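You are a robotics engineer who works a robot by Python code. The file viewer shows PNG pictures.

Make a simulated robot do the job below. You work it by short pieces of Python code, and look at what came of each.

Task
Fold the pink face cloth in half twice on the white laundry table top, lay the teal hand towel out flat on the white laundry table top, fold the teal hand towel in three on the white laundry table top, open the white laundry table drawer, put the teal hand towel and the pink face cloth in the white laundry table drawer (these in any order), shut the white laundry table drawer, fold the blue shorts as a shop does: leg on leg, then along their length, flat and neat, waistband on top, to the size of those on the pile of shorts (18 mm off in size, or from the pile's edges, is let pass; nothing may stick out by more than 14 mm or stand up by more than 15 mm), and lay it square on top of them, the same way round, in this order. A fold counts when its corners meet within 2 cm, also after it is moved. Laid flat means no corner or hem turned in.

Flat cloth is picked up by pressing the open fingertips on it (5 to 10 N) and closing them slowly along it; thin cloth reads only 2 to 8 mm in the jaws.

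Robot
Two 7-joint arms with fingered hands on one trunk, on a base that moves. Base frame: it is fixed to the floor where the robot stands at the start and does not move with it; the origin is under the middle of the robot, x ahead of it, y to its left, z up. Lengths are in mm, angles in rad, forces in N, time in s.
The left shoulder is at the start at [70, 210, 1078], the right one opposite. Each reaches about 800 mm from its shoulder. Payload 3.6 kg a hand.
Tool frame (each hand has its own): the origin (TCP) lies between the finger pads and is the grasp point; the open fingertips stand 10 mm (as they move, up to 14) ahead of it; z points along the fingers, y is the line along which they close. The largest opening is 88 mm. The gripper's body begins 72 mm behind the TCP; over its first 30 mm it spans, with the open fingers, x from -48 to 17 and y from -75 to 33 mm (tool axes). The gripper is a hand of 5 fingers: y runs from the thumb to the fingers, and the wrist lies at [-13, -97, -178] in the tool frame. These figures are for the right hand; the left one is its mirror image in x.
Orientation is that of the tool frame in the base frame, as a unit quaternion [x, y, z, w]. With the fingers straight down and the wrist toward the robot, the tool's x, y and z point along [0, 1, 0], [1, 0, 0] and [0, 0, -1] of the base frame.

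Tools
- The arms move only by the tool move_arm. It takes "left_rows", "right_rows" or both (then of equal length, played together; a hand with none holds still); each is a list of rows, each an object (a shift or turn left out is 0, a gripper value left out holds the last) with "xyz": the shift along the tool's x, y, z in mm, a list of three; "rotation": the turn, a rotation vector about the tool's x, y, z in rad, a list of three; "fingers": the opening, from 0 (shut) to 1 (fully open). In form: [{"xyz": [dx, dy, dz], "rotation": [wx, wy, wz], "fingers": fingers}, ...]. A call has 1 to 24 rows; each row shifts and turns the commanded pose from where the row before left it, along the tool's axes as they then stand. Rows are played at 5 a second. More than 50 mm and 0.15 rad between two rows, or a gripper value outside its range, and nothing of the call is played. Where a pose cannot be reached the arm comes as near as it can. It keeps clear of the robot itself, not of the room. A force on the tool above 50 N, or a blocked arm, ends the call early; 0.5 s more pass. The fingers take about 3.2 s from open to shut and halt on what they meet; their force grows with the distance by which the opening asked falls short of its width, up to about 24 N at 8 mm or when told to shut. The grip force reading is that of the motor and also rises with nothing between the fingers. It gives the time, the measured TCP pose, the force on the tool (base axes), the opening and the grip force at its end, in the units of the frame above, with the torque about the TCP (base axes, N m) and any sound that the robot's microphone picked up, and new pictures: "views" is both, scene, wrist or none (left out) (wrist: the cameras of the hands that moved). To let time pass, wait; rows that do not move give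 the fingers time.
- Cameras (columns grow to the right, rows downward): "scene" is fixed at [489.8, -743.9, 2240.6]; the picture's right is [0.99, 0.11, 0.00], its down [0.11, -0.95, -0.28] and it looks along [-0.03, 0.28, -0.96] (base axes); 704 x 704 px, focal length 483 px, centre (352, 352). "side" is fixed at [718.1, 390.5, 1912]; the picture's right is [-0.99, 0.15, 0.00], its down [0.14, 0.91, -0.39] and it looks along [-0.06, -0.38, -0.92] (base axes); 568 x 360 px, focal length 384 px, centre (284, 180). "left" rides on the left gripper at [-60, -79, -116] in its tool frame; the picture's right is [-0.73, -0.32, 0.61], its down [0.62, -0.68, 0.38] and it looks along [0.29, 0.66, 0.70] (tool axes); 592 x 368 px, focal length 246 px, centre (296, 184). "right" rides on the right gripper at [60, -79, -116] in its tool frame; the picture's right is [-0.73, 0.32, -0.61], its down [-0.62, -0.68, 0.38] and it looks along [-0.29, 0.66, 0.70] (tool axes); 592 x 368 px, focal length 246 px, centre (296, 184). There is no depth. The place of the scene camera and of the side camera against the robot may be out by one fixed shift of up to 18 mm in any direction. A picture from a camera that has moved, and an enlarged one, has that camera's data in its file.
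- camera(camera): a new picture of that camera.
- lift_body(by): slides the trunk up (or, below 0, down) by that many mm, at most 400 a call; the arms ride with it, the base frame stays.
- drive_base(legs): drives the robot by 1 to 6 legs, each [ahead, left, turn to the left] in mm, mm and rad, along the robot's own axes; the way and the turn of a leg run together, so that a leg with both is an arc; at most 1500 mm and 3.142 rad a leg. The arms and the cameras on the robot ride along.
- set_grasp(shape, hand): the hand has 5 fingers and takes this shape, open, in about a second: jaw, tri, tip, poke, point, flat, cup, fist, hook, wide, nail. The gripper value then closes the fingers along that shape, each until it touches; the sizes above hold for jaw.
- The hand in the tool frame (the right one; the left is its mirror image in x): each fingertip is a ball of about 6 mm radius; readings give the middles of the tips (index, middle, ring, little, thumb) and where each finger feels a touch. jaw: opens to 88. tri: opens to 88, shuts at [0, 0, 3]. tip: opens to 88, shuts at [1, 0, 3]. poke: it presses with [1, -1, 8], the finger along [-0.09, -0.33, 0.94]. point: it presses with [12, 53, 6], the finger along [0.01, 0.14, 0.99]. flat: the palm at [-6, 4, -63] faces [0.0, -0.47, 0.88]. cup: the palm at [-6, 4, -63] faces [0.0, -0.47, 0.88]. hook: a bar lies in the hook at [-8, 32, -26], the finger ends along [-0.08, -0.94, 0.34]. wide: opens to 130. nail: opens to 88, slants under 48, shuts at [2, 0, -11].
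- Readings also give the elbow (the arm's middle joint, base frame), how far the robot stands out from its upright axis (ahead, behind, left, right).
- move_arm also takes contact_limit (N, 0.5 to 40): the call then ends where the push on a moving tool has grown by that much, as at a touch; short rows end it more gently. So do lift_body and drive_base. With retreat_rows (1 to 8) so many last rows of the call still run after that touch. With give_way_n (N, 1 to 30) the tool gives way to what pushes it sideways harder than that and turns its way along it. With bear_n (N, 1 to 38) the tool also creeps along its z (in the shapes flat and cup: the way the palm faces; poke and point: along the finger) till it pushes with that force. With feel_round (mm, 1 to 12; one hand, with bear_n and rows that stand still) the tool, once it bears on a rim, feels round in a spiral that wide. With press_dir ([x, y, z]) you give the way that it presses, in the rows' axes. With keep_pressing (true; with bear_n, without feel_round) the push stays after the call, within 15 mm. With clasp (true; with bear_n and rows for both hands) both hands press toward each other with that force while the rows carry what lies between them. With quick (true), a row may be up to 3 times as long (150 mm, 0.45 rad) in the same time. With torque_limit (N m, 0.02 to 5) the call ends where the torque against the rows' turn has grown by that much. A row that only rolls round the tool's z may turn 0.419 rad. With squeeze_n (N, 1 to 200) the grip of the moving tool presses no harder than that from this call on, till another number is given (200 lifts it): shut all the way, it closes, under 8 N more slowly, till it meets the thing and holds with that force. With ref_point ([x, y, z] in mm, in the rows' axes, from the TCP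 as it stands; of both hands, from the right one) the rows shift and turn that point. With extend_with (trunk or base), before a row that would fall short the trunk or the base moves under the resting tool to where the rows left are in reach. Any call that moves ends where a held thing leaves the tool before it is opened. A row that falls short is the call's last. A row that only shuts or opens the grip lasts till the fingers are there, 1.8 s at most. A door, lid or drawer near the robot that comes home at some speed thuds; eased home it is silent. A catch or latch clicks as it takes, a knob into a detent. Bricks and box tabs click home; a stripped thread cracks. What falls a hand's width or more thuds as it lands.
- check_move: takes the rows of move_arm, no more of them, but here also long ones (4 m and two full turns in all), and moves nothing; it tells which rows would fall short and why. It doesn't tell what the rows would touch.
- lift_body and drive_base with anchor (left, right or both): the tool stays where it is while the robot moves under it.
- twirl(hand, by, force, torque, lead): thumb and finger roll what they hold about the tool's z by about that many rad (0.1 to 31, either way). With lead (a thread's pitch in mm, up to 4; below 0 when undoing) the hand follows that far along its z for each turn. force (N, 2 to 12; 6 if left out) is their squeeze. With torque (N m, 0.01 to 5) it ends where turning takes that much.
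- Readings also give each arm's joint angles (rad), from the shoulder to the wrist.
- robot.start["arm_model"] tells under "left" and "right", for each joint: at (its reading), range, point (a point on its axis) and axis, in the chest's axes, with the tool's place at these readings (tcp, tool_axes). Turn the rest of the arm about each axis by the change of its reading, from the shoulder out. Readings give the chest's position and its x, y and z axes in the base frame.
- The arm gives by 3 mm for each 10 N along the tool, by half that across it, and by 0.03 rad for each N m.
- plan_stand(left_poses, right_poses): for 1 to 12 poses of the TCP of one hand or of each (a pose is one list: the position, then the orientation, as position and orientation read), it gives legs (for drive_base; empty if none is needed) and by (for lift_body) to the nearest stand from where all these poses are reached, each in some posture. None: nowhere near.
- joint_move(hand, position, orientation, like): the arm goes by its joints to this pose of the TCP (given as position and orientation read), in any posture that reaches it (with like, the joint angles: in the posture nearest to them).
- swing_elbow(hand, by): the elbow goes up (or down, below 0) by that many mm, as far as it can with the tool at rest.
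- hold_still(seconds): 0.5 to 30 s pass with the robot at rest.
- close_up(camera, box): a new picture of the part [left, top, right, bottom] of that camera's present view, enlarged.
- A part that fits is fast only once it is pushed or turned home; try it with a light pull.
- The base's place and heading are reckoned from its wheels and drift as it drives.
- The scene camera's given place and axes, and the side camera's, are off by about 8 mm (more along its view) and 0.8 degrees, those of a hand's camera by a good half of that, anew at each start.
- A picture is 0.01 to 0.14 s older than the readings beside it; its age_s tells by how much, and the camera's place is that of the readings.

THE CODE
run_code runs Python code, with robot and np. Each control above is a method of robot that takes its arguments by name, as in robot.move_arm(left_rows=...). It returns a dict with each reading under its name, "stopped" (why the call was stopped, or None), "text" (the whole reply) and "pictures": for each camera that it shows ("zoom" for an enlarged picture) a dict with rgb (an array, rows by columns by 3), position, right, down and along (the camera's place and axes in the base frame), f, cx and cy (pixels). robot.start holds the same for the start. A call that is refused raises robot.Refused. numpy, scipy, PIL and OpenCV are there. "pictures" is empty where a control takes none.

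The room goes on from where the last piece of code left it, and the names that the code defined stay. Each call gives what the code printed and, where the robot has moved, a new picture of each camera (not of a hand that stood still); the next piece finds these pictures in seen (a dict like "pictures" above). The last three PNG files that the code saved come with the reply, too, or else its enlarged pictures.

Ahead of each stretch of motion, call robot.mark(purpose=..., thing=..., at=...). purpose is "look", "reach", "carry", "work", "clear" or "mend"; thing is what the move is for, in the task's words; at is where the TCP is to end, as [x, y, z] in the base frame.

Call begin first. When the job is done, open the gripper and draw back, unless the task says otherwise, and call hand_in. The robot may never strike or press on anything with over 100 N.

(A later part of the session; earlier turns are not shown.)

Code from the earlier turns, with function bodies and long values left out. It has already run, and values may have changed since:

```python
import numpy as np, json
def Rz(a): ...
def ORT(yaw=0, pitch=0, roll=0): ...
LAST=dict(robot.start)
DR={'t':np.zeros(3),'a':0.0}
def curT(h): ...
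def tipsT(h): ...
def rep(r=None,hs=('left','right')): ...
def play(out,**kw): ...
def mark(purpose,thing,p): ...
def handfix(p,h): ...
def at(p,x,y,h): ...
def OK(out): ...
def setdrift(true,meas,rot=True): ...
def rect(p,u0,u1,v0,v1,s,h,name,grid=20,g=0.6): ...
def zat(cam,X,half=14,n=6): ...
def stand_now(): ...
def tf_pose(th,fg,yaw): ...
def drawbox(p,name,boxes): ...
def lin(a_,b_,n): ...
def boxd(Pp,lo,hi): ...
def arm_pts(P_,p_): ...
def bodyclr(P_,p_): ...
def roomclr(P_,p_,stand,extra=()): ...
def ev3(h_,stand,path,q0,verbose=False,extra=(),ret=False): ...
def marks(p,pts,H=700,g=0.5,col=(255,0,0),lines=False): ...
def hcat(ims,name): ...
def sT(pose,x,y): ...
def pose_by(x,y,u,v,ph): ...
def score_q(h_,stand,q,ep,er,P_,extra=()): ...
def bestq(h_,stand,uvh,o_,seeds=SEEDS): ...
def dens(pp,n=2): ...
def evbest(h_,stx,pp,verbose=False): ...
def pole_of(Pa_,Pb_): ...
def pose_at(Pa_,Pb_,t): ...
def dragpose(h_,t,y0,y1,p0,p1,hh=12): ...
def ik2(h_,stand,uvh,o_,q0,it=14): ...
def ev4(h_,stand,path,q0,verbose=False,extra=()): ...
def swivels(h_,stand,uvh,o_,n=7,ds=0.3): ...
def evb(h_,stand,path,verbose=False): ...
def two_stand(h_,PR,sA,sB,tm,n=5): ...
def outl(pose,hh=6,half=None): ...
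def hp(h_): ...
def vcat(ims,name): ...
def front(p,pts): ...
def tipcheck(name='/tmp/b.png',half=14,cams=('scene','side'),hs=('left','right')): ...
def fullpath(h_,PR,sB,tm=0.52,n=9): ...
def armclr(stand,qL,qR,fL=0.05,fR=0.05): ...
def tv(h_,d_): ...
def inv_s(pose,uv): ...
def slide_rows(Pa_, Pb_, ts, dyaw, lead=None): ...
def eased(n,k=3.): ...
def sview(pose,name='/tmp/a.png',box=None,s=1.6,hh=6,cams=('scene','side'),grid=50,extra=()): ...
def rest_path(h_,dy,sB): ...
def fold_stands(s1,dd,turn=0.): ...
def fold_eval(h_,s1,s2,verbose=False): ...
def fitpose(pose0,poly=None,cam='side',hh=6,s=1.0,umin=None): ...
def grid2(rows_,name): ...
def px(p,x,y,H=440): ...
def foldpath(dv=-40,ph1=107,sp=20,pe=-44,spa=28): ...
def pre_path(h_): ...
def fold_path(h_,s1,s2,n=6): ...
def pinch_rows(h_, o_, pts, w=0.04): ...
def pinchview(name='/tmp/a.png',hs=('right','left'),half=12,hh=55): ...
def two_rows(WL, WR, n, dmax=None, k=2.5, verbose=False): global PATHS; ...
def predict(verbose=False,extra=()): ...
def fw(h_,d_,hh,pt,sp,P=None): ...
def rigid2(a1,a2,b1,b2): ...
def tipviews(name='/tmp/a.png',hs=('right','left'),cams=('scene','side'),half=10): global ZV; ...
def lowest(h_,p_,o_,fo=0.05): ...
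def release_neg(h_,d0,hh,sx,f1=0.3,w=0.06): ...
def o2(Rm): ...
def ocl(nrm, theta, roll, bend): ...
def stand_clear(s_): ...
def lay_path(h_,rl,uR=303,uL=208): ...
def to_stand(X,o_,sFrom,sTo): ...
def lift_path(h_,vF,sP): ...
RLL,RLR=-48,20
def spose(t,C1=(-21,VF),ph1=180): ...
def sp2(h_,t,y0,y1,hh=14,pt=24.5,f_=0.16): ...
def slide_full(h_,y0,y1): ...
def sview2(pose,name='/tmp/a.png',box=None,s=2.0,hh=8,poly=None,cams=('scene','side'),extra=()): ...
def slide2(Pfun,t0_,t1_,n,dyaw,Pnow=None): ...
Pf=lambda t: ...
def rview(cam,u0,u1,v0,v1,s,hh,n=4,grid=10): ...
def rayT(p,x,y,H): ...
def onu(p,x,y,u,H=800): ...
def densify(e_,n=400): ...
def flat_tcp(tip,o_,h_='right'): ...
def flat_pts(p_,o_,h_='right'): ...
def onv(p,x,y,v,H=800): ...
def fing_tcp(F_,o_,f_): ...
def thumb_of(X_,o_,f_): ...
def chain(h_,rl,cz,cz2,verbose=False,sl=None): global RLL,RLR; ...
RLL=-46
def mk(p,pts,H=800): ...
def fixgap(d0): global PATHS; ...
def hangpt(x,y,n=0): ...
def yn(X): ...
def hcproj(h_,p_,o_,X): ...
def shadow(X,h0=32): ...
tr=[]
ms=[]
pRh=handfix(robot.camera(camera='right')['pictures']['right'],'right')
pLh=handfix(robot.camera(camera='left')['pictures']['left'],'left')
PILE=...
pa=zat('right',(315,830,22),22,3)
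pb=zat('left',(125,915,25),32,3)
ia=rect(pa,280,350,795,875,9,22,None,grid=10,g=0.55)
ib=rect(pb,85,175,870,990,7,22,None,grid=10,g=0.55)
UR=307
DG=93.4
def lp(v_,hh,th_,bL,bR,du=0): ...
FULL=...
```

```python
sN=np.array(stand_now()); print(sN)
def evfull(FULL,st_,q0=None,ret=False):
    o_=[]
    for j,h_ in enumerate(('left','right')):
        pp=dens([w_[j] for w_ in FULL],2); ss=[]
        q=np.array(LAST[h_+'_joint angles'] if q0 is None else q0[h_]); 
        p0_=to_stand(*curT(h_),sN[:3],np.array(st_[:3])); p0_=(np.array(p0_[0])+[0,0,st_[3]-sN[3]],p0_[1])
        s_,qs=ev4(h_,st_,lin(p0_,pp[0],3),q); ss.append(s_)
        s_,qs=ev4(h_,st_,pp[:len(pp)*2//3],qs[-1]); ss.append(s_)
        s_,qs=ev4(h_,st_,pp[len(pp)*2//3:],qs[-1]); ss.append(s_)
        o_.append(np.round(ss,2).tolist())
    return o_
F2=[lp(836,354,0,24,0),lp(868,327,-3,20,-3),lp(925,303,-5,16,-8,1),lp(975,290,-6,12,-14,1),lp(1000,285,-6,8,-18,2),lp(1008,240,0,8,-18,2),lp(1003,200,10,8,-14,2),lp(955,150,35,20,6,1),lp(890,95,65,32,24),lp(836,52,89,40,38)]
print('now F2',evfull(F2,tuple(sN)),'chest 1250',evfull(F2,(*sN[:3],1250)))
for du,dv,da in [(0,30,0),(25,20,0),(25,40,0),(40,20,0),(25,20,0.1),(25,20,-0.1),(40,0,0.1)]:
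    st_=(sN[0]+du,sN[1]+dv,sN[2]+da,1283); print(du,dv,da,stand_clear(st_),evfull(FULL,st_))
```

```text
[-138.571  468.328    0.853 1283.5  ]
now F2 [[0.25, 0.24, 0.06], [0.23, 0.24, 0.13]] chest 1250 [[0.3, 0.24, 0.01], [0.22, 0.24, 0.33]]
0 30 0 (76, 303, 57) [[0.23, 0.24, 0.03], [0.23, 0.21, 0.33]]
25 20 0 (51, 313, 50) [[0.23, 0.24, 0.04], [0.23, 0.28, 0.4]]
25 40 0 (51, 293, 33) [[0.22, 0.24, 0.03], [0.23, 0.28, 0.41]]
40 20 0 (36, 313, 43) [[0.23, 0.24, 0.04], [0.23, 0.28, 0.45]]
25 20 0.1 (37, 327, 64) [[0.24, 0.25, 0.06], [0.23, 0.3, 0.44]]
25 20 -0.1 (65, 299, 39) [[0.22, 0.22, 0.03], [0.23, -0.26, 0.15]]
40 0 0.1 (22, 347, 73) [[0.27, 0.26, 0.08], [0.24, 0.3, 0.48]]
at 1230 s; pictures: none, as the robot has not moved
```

```python
WW=[lp(836,356,0,24,0),lp(866,328,-3,20,-3),lp(930,304,-5,16,-8,1)]
out=two_rows([w_[0] for w_ in WW],[w_[1] for w_ in WW],13); out=fixgap(DG); predict()
if OK(out):
    mark('work','blue shorts',WW[-1][1][0])
    r=play(out); print(r['stopped']); rep()
    PILE=[(319.5,818,22),(190,820,22),(190,850,22),(177,873,22),(127,875,22),(128,890,20),(110,890,18),(118,985,22),(132,1012,30),(320,1010,32),(319.5,818,22)]
    pRh=handfix(robot.camera(camera='right')['pictures']['right'],'right'); pLh=handfix(robot.camera(camera='left')['pictures']['left'],'left')
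    marks(pRh,PILE,H=736,lines=True).save('/tmp/a.png'); marks(pLh,PILE,H=736,lines=True).save('/tmp/b.png')
```

```text
max step [np.float64(13.4), np.float64(13.5)] max turn [np.float64(0.019), np.float64(0.013)] spacing [93.1 93.4 93.4]
left score 0.25 [ 1.8   0.62 -2.09  1.87  0.75 -0.7   2.67]
right score 0.23 [ 1.3   0.39 -1.19  1.08  1.58 -1.01 -0.02]
arm clearance 64
13 rows: every row is in reach
left fingertips at the last pose, as now bent (base frame): [[514.0, 637.0, 1084.0], [507.0, 631.0, 1074.0], [495.0, 623.0, 1067.0], [480.0, 621.0, 1065.0], [513.0, 620.0, 1085.0]]
right fingertips at the last pose, as now bent (base frame): [[587.0, 668.0, 1083.0], [600.0, 674.0, 1079.0], [615.0, 674.0, 1077.0], [630.0, 680.0, 1082.0], [597.0, 655.0, 1083.0]]
None
left T [213.7 930.1 304.3] o [ 78.  -16.1 -48.3] F [-0.3, 2.7, 0.2] w 3.6 g 5.3 q [ 1.73  0.68 -1.98  1.91  0.75 -0.76  2.6 ]
right T [306.5 929.1 304.9] o [87.4  2.4 19.7] F [0.1, -0.8, -0.3] w 5.4 g 5.7 q [ 1.27  0.39 -1.12  1.14  1.51 -1.05  0.03]
t 1233.8 chest z 1282.7
at 1234 s; pictures: scene, right, left, side, a.png, b.png
```

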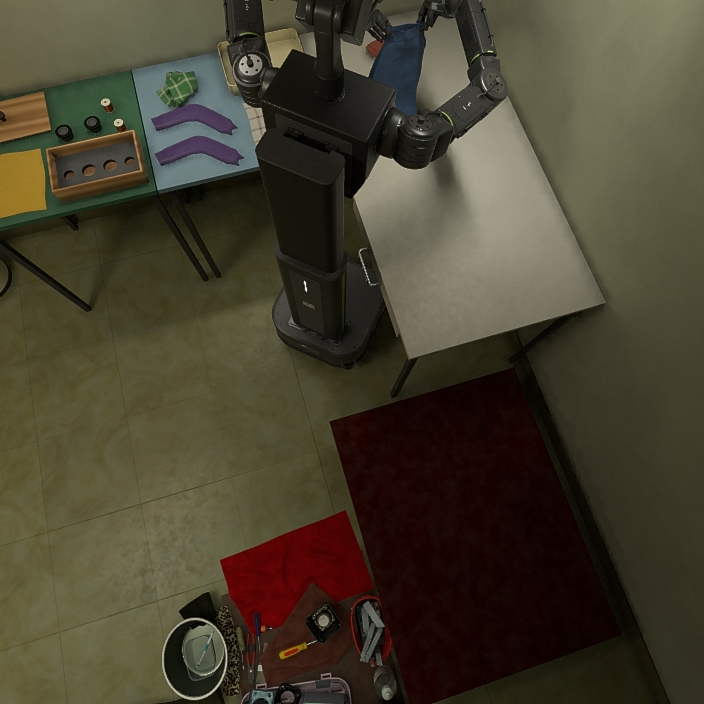

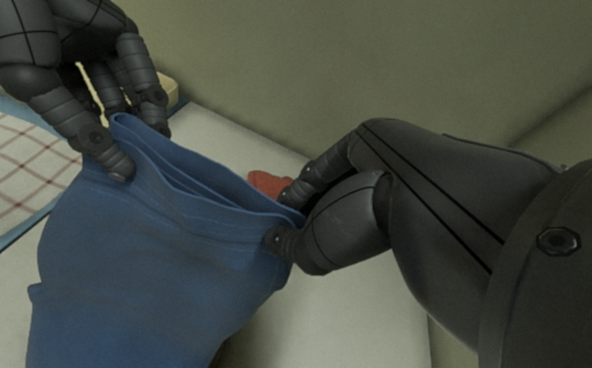

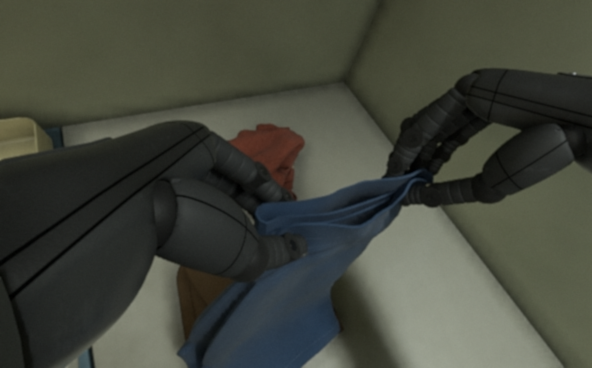

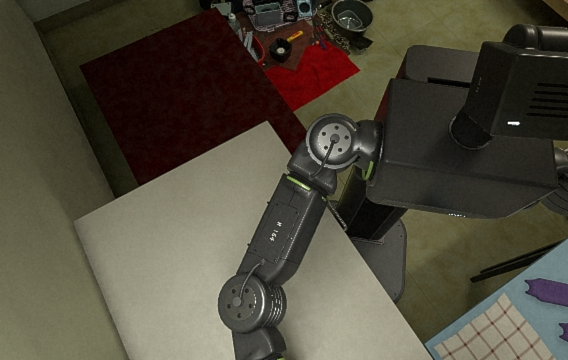

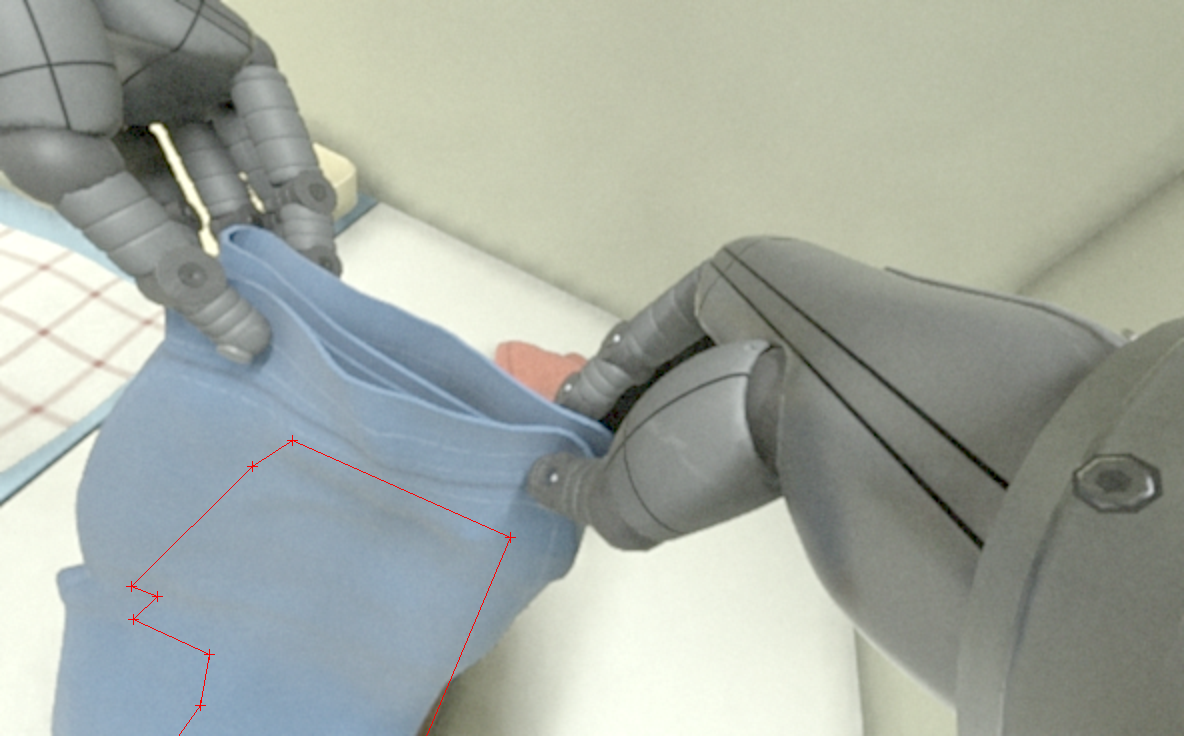

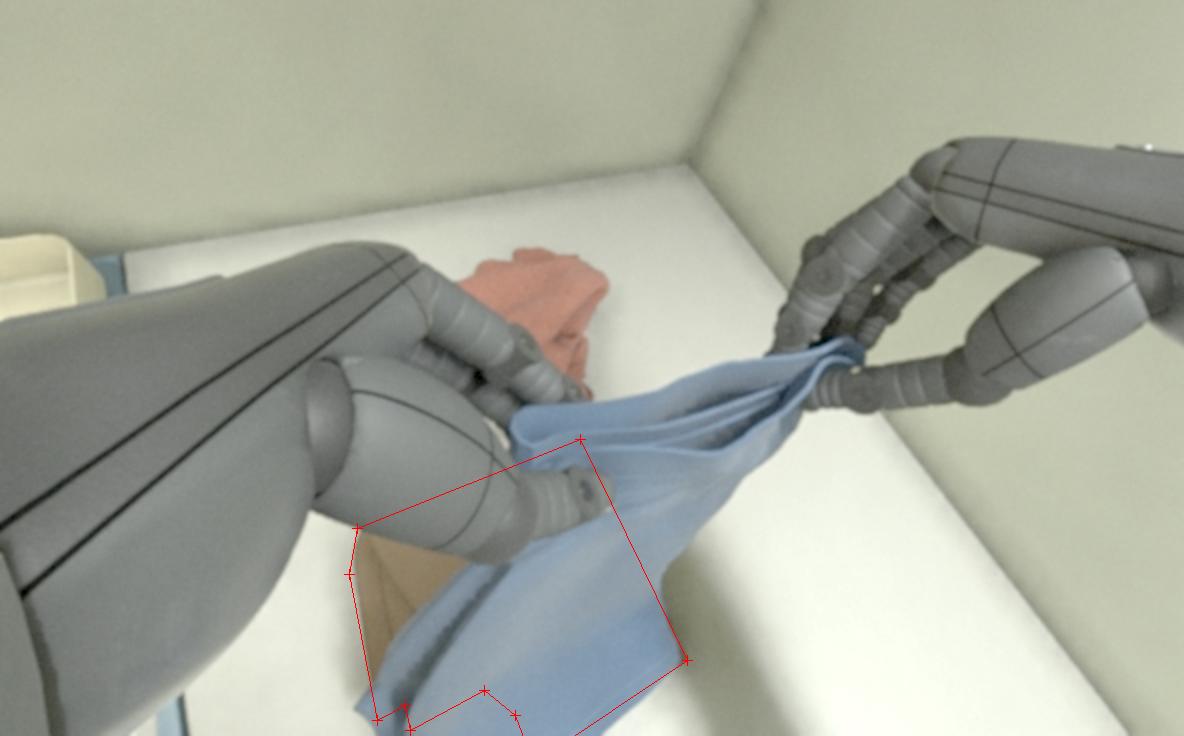

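```python
pLz=zat('left',(270,830,30),70,3); pRz=zat('right',(250,860,30),110,3)
marks(pLz,[(319.5,818,22),(319.5,860,24),(298,818,30),(298,876,32)],H=700).save('/tmp/a.png'); marks(pRz,[(319.5,818,22),(319.5,860,24),(298,876,32)],H=700).save('/tmp/b.png')
for hh in (25,32,40): print(hh,[at(*px(pLh,x,y,736),hh).tolist() for x,y in [(685,660),(662,590),(600,733)]])
marks(zat('scene',(280,880,120),50,2),[(319.5,818,22),(319.5,860,24),(320,1010,32)],H=800).save('/tmp/c.png')
```

```text
25 [[317.2, 819.9, 25.0], [326.6, 870.0, 25.0], [237.2, 812.7, 25.0]]
32 [[314.7, 821.3, 32.0], [323.9, 870.6, 32.0], [236.0, 814.2, 32.0]]
40 [[311.8, 822.9, 40.0], [320.8, 871.2, 40.0], [234.7, 815.9, 40.0]]
at 1234 s; pictures: a.png, b.png, c.png
```

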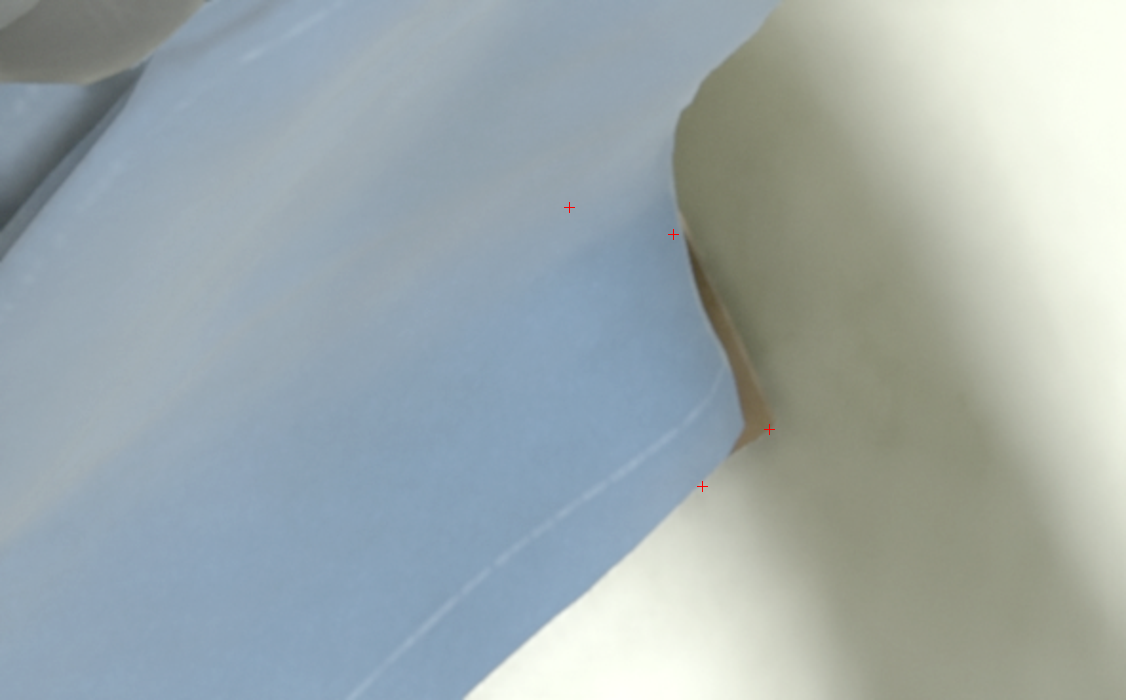

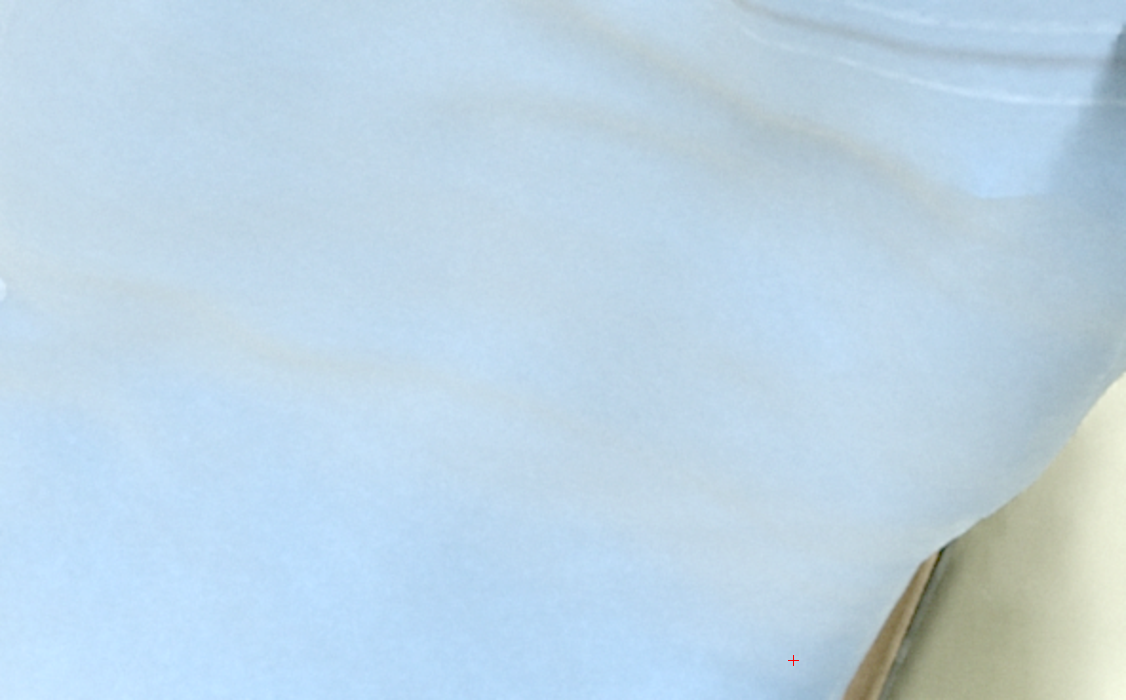

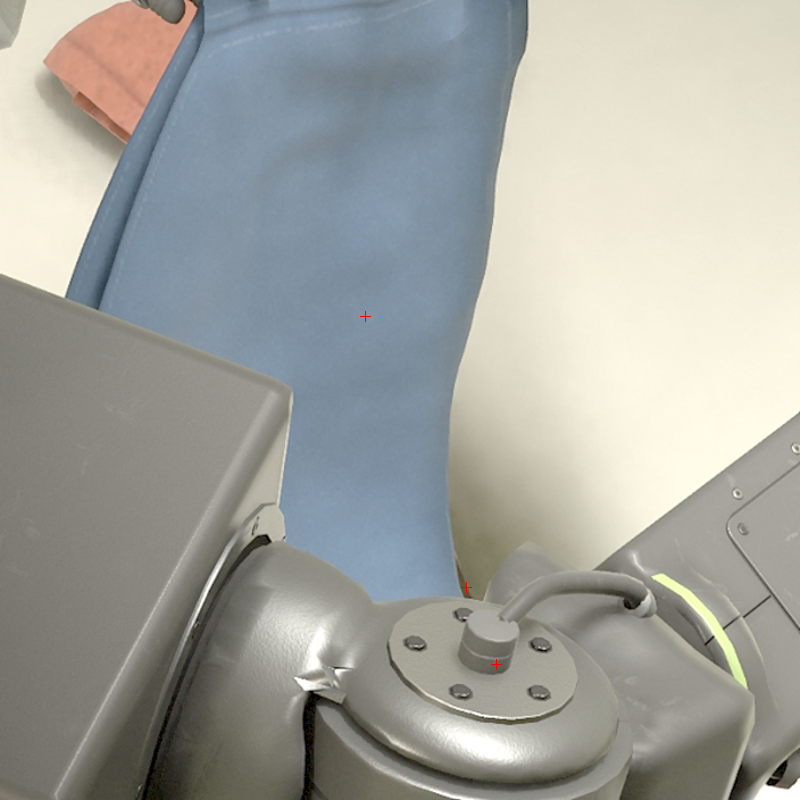

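```python
def lp2(v_,hh,th_,bL,bR,du=0,tilt=2.8,yaw=0):
    # cloth frame at the pinch line: xl = toward the left pinch, zc = down the cloth
    B_=ORT(90+yaw,th_,tilt); xl=B_[:,0]; m_=np.array([UR+du-DG/2,v_,hh])
    return (m_+xl*DG/2,ocl(90+yaw,th_,RLL+tilt,bL)),(m_-xl*DG/2,ocl(90+yaw,th_,RLR+tilt,bR))
WW=[lp2(950,305,-5,14,-12,-3,2.8,-1.5),lp2(978,304,-6,12,-17,-3,2.8,-2)]
for w_ in WW: print([ (p_[0].round(1),np.round(p_[1],1)) for p_ in w_])
out=two_rows([w_[0] for w_ in WW],[w_[1] for w_ in WW],8); out=fixgap(DG); predict(); print(OK(out))
for vh in (868,): print(hcproj('left',*WW[-1][0],(298,vh,36)),hcproj('left',*WW[-1][0],(220,vh,36)),hcproj('right',*WW[-1][1],(110,vh,30)))
```

```text
[(array([210.7, 951.4, 307.3]), array([ 78.6, -15.1, -44.9])), (array([303.9, 948.6, 302.7]), array([83.9,  6.1, 22.8]))]
[(array([210.7, 979.9, 306.3]), array([ 79.5, -14.7, -44.7])), (array([303.9, 976.1, 301.7]), array([81.4,  9.7, 23. ]))]
max step [np.float64(8.2), np.float64(8.0)] max turn [np.float64(0.021), np.float64(0.034)] spacing [92.9 93.4 93.4]
left score 0.43 [ 1.78  0.65 -2.04  1.73  0.93 -0.68  2.4 ]
right score 0.37 [ 1.24  0.28 -1.09  0.98  1.49 -0.88 -0.  ]
arm clearance 65
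8 rows: every row is in reach
left fingertips at the last pose, as now bent (base frame): [[492.0, 682.0, 1086.0], [484.0, 676.0, 1076.0], [472.0, 667.0, 1069.0], [457.0, 665.0, 1069.0], [491.0, 664.0, 1087.0]]
right fingertips at the last pose, as now bent (base frame): [[567.0, 711.0, 1081.0], [580.0, 717.0, 1077.0], [595.0, 715.0, 1073.0], [610.0, 719.0, 1077.0], [576.0, 698.0, 1079.0]]
True
(354, 335) (309, 366) (-25, 431)
at 1234 s; pictures: scene, side
```

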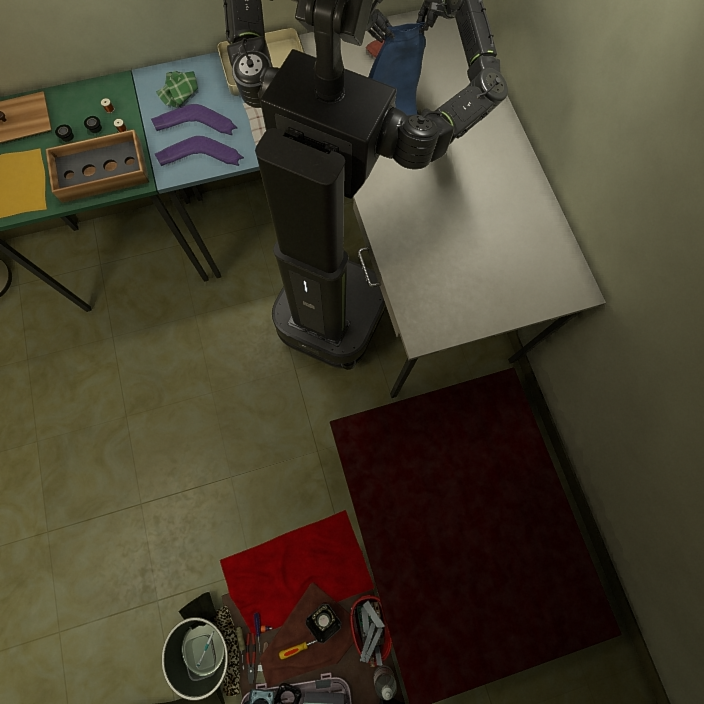

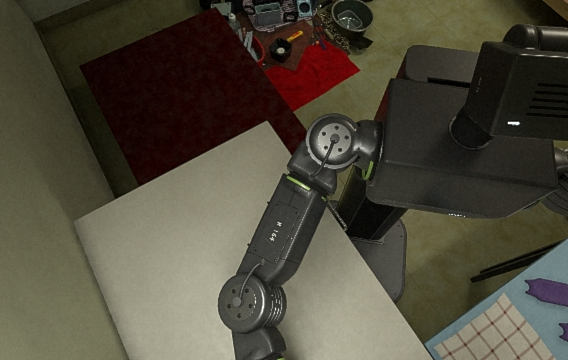

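```python
WW=[lp2(948,305,-5,16,-10,-3,2.8,-1.5),lp2(974,304,-6,16,-12,-3,2.8,-2)]
out=two_rows([w_[0] for w_ in WW],[w_[1] for w_ in WW],8); out=fixgap(DG); predict()
if OK(out):
    mark('work','blue shorts',WW[-1][1][0])
    r=play(out); print(r['stopped']); rep()
    pRh=handfix(robot.camera(camera='right')['pictures']['right'],'right'); pLh=handfix(robot.camera(camera='left')['pictures']['left'],'left')
    marks(pRh,PILE,H=736,lines=True).save('/tmp/a.png'); marks(pLh,PILE,H=736,lines=True).save('/tmp/b.png')
    pLz=zat('left',(270,880,30),70,3); rect(pLz,180,345,820,960,6,32,None,grid=10,g=0.55).save('/tmp/c.png')
```

```text
max step [np.float64(7.2), np.float64(7.0)] max turn [np.float64(0.022), np.float64(0.029)] spacing [92.9 93.4 93.4]
left score 0.44 [ 1.79  0.65 -2.06  1.71  1.05 -0.6   2.29]
right score 0.37 [ 1.28  0.24 -1.1   0.88  1.53 -0.98 -0.05]
arm clearance 65
8 rows: every row is in reach
left fingertips at the last pose, as now bent (base frame): [[494.0, 678.0, 1086.0], [486.0, 672.0, 1076.0], [474.0, 664.0, 1070.0], [459.0, 662.0, 1068.0], [492.0, 661.0, 1087.0]]
right fingertips at the last pose, as now bent (base frame): [[568.0, 707.0, 1081.0], [581.0, 713.0, 1076.0], [596.0, 711.0, 1073.0], [612.0, 716.0, 1077.0], [578.0, 694.0, 1079.0]]
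None
left T [210.8 975.1 307. ] o [ 76.5 -17.1 -45.5] F [-0.6, 2.3, -0.8] w 3.6 g 5.4 q [ 1.8   0.68 -2.06  1.76  1.01 -0.62  2.32]
right T [304.2 972.3 301.2] o [83.3  5.2 23. ] F [-0.3, -1.0, -0.5] w 5.4 g 5.7 q [ 1.27  0.26 -1.09  0.94  1.51 -0.97 -0.01]
t 1237.1 chest z 1283.2
at 1237 s; pictures: scene, right, left, side, a.png, b.png, c.png
```

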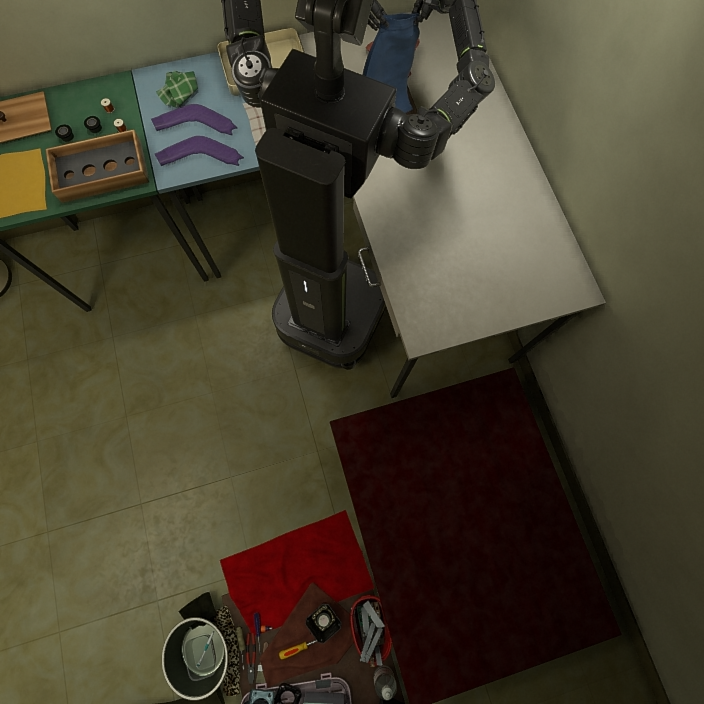

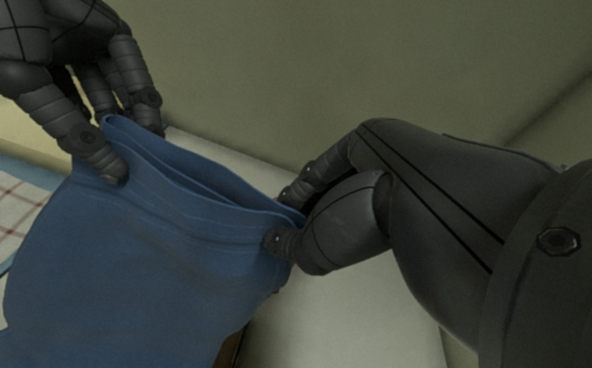

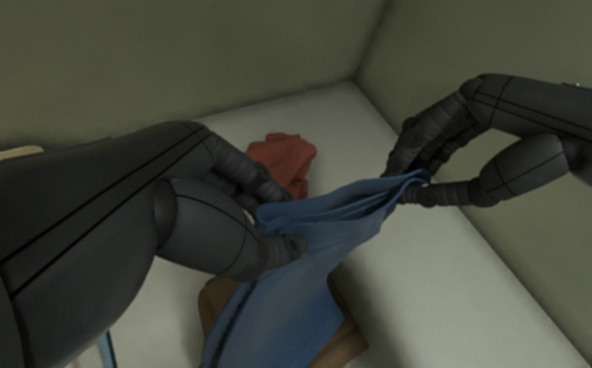

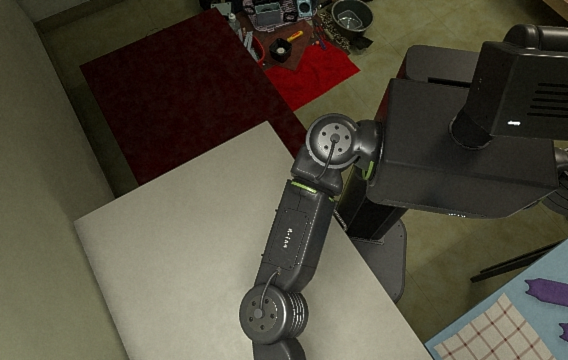

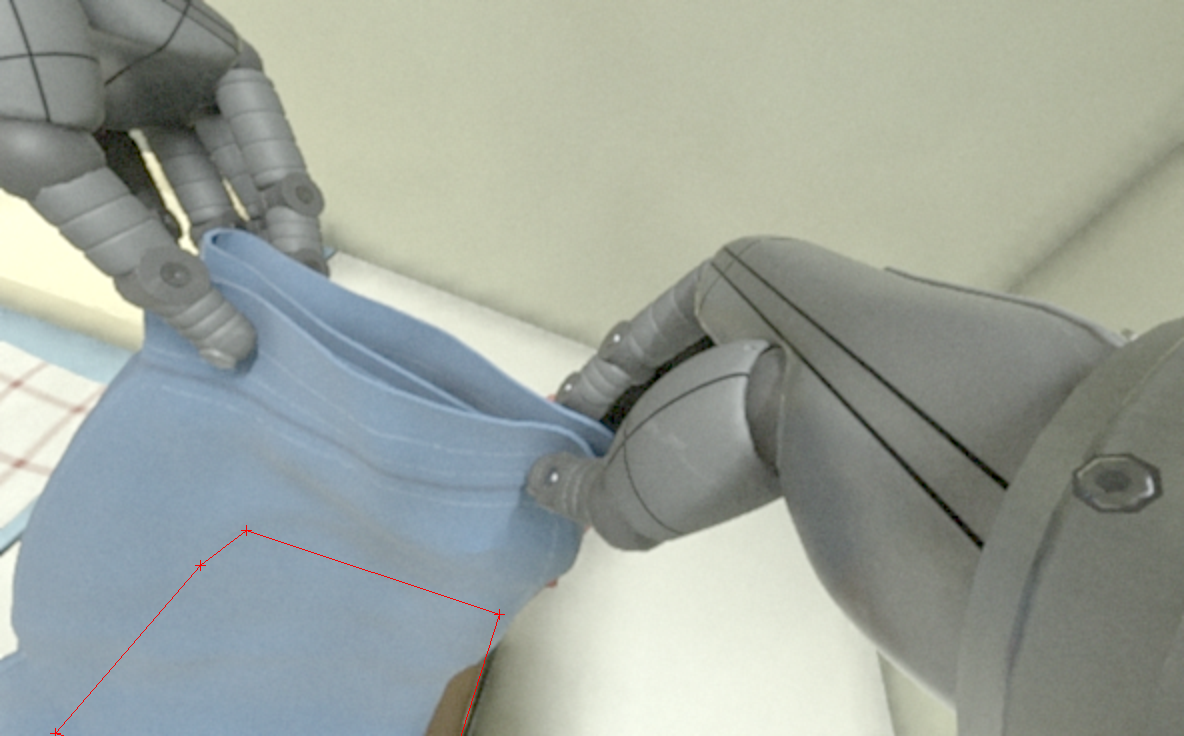

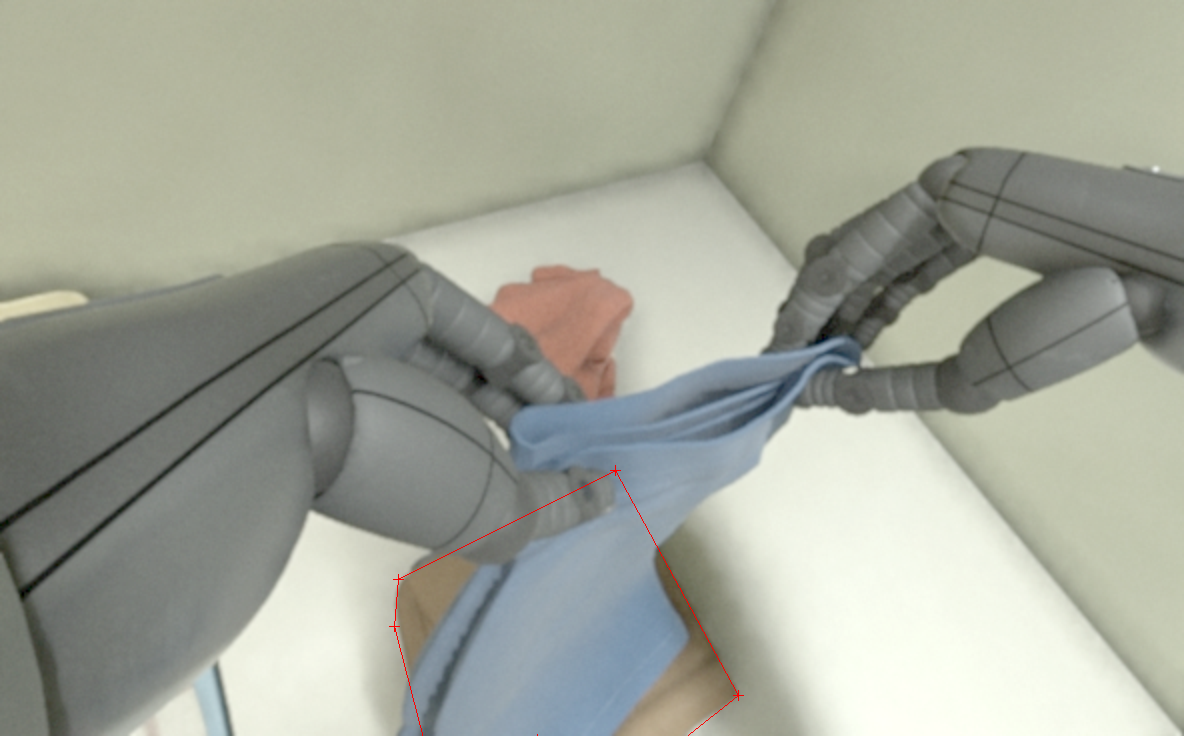

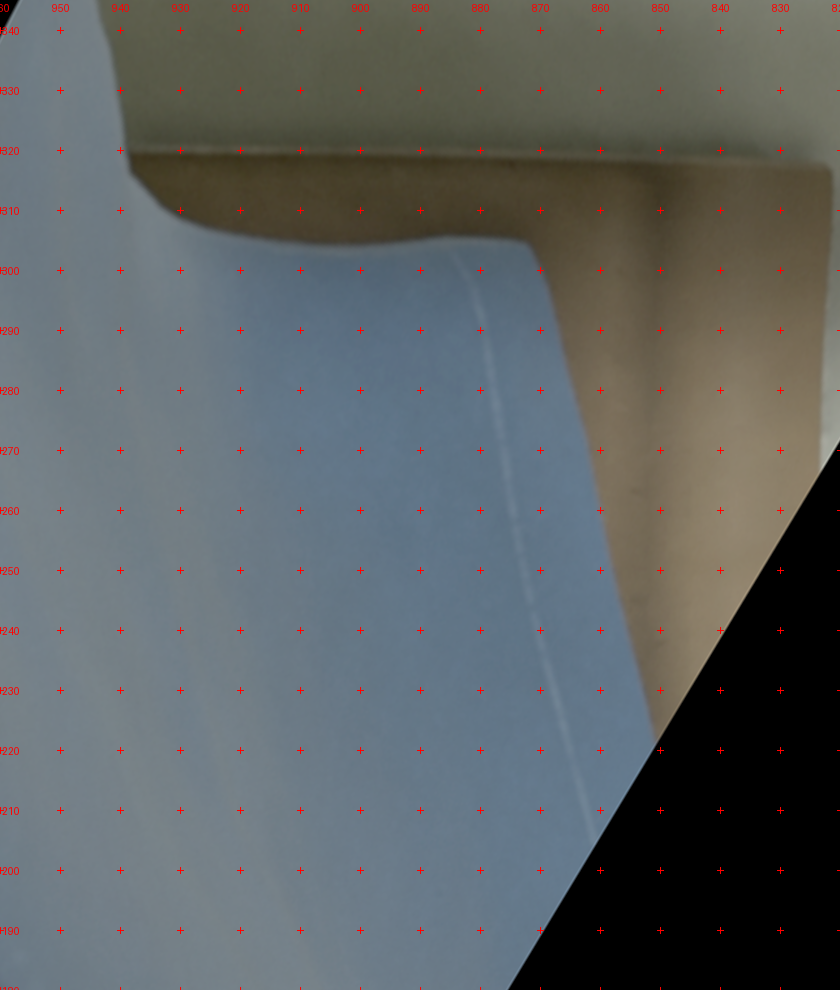

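```python
def lp3(uL,vL,hL,th_,bL,bR,tilt,yaw=0):
    B_=ORT(90+yaw,th_,tilt); xl=B_[:,0]; l_=np.array([uL,vL,hL],float)
    return (l_,ocl(90+yaw,th_,RLL+tilt,bL)),(l_-xl*DG,ocl(90+yaw,th_,RLR+tilt,bR))
WW=[lp3(208,983,307,-6,16,-14,-0.5,-1),lp3(205,995,307,-6,16,-16,-2.5,-1)]
for w_ in WW: print([ (p_[0].round(1),np.round(p_[1],1)) for p_ in w_])
out=two_rows([w_[0] for w_ in WW],[w_[1] for w_ in WW],7); out=fixgap(DG); predict()
if OK(out):
    mark('work','blue shorts',WW[-1][1][0])
    r=play(out); print(r['stopped']); rep()
    pLh=handfix(robot.camera(camera='left')['pictures']['left'],'left')
    pLz=zat('left',(270,890,30),75,3); rect(pLz,170,345,830,970,6,32,None,grid=10,g=0.55).save('/tmp/c.png')
```

```text
[(array([208., 983., 307.]), array([ 76.9, -16.8, -48.9])), (array([301.4, 981.5, 307.8]), array([84.3,  7.2, 19.5]))]
[(array([205., 995., 307.]), array([ 76.6, -16.4, -50.9])), (array([298.3, 993.8, 311.1]), array([84.2,  9.3, 17.6]))]
max step [np.float64(4.7), np.float64(5.1)] max turn [np.float64(0.02), np.float64(0.023)] spacing [93.5 93.4 93.4]
left score 0.51 [ 1.74  0.72 -2.03  1.71  0.91 -0.53  2.38]
right score 0.44 [ 1.3   0.2  -1.11  0.88  1.45 -0.9  -0.05]
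arm clearance 65
7 rows: every row is in reach
left fingertips at the last pose, as now bent (base frame): [[481.0, 694.0, 1086.0], [474.0, 688.0, 1076.0], [462.0, 680.0, 1068.0], [448.0, 678.0, 1065.0], [479.0, 677.0, 1087.0]]
right fingertips at the last pose, as now bent (base frame): [[555.0, 724.0, 1091.0], [568.0, 731.0, 1087.0], [583.0, 730.0, 1085.0], [598.0, 734.0, 1091.0], [564.0, 713.0, 1090.0]]
None
left T [204.8 994.7 306.9] o [ 76.5 -16.7 -51.1] F [-0.8, 1.3, 0.2] w 3.6 g 5.3 q [ 1.74  0.75 -2.02  1.75  0.9  -0.55  2.38]
right T [298.1 994.3 311.5] o [83.9  9.4 17.6] F [0.4, -0.8, -0.7] w 5.4 g 5.6 q [ 1.29  0.22 -1.12  0.95  1.42 -0.9   0.01]
t 1239.5 chest z 1283.2
at 1240 s; pictures: scene, right, left, side, c.png
```

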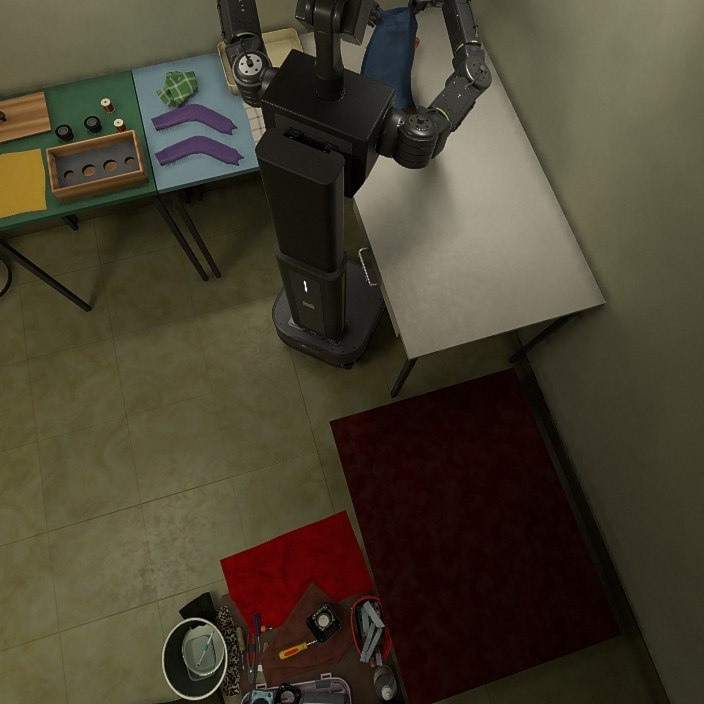

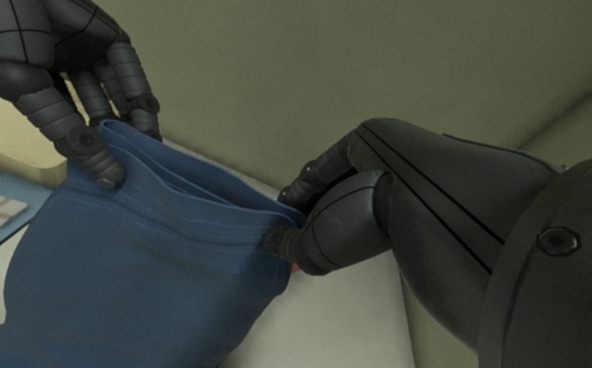

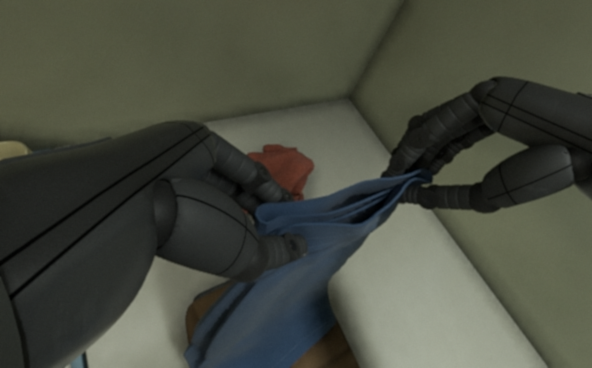

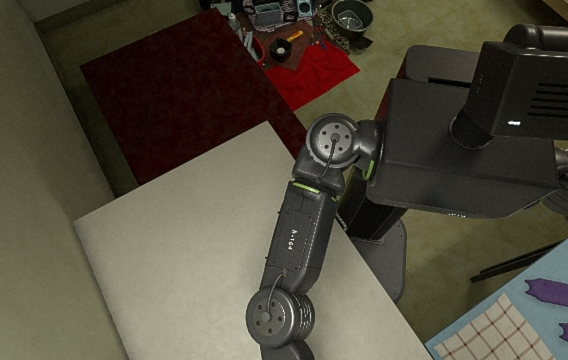

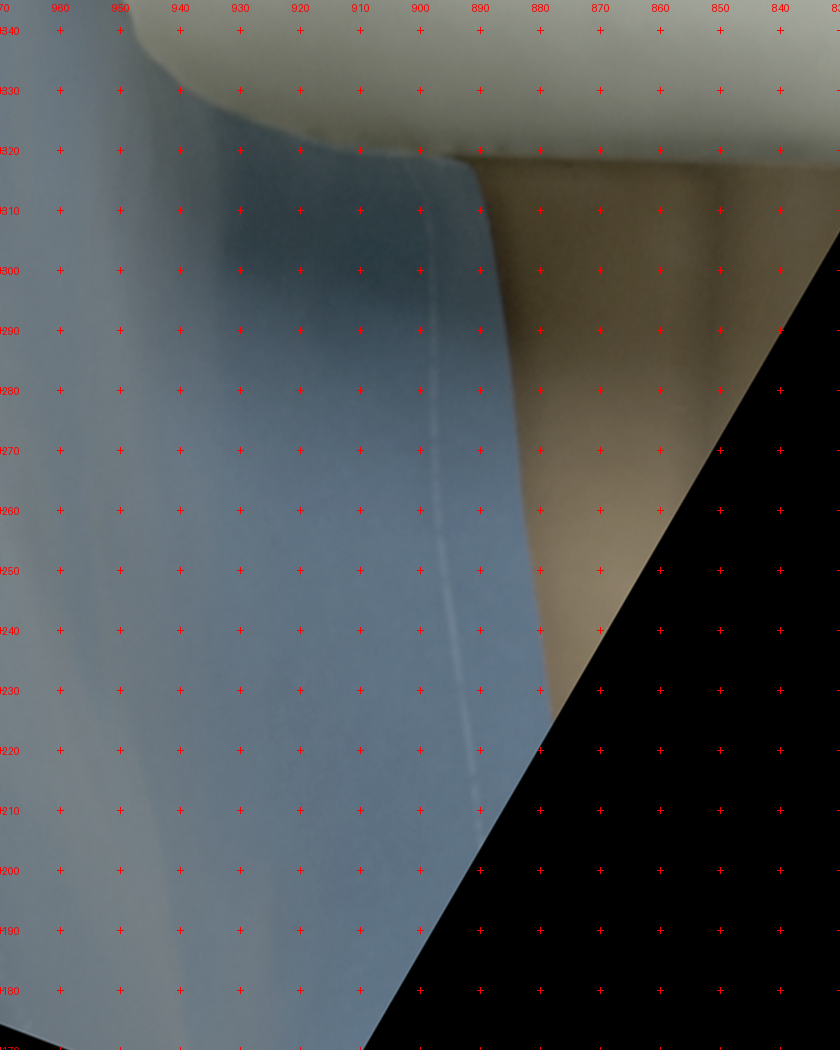

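```python
sN=np.array(stand_now()); print(sN)
REST=[lp3(208,1008,250,0,12,-14,-1.5),lp3(211,1005,200,10,8,-12,0),lp3(213,955,150,35,20,6,1.3),lp3(213,890,95,65,32,24,1.3),lp3(213,836,52,89,40,38,1.3)]
REDO=[lp3(205,900,355,0,20,-5,-2),lp3(203,850,352,0,20,-3,-2),lp3(203,900,315,-4,16,-8,-2),lp3(203,995,307,-6,16,-16,-2)]
for cz in (1283,1180,1130,1100,1070):
    o_=[]
    for j,h_ in enumerate(('left','right')):
        stl=[(*sN[:3],z_) for z_ in np.linspace(sN[3],cz,8)]
        s0,qs=ev4(h_,stl,[curT(h_)]*8,LAST[h_+'_joint angles']); q0=qs[-1]
        s1,qs=ev4(h_,stl[-1],dens([curT(h_)]+[w_[j] for w_ in REST],3),q0)
        s2,qs2=ev4(h_,stl[-1],dens([curT(h_)]+[w_[j] for w_ in REDO],3),q0)
        o_.append((np.round([s0,s1,s2],2).tolist(),q0.round(2).tolist(),qs[-1].round(2).tolist()))
    print(cz); [print('   ',x_) for x_ in o_]
    print('   shadow',[shadow(np.r_[Rz(sN[2])[:2,:2]@np.array(x_)+sN[:2],cz-780+75]).tolist() for x_ in ((120,135),(120,-135),(70,-210))])
```

```text
[-138.479  468.289    0.853 1283.2  ]
1283
    ([0.54, 0.08, 0.28], [1.73, 0.72, -2.02, 1.71, 0.92, -0.53, 2.37], [0.6, 0.19, -1.68, 1.25, -0.98, -1.29, 2.07])
    ([0.49, 0.05, 0.28], [1.3, 0.2, -1.11, 0.89, 1.44, -0.9, -0.04], [0.58, 0.18, -0.35, 0.45, 2.2, -1.17, -2.16])
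   shadow [[-68.0, 1251.0], [262.0, 963.0], [300.0, 822.0]]
1180
    ([0.53, -0.55, 0.4], [1.97, 0.73, -2.02, 1.73, 1.28, -0.62, 2.15], [0.62, 0.33, -1.51, 1.68, -0.89, -1.33, 1.71])
    ([0.36, 0.36, 0.2], [1.47, 0.19, -1.08, 0.88, 1.47, -1.05, 0.04], [0.41, 0.4, -0.42, 1.18, 2.13, -0.89, -1.69])
   shadow [[-93.0, 1086.0], [202.0, 828.0], [236.0, 702.0]]
1130
    ([0.53, -1.79, 0.47], [2.05, 0.73, -1.98, 1.7, 1.44, -0.69, 2.03], [0.82, 0.36, -1.64, 1.84, -0.71, -1.41, 1.69])
    ([0.29, 0.29, 0.18], [1.57, 0.16, -1.06, 0.8, 1.5, -1.13, 0.03], [0.42, 0.48, -0.45, 1.36, 2.1, -0.8, -1.51])
   shadow [[-104.0, 1017.0], [177.0, 772.0], [209.0, 652.0]]
1100
    ([0.53, -2.85, 0.5], [2.1, 0.72, -1.96, 1.67, 1.53, -0.74, 1.97], [1.79, -0.22, -2.57, 1.98, 0.27, -1.41, 2.73])
    ([0.25, 0.25, 0.16], [1.64, 0.12, -1.05, 0.72, 1.52, -1.17, 0.01], [0.45, 0.53, -0.47, 1.45, 2.08, -0.76, -1.41])
   shadow [[-110.0, 980.0], [163.0, 741.0], [195.0, 625.0]]
1070
    ([0.53, -2.48, 0.48], [2.14, 0.71, -1.93, 1.62, 1.61, -0.79, 1.91], [2.01, -0.4, -2.57, 2.03, 0.48, -1.41, 2.95])
    ([0.21, 0.2, 0.14], [1.72, 0.08, -1.06, 0.61, 1.57, -1.2, -0.03], [0.49, 0.59, -0.52, 1.52, 2.09, -0.71, -1.32])
   shadow [[-115.0, 944.0], [150.0, 712.0], [181.0, 598.0]]
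at 1240 s; pictures: none, as the robot has not moved
```

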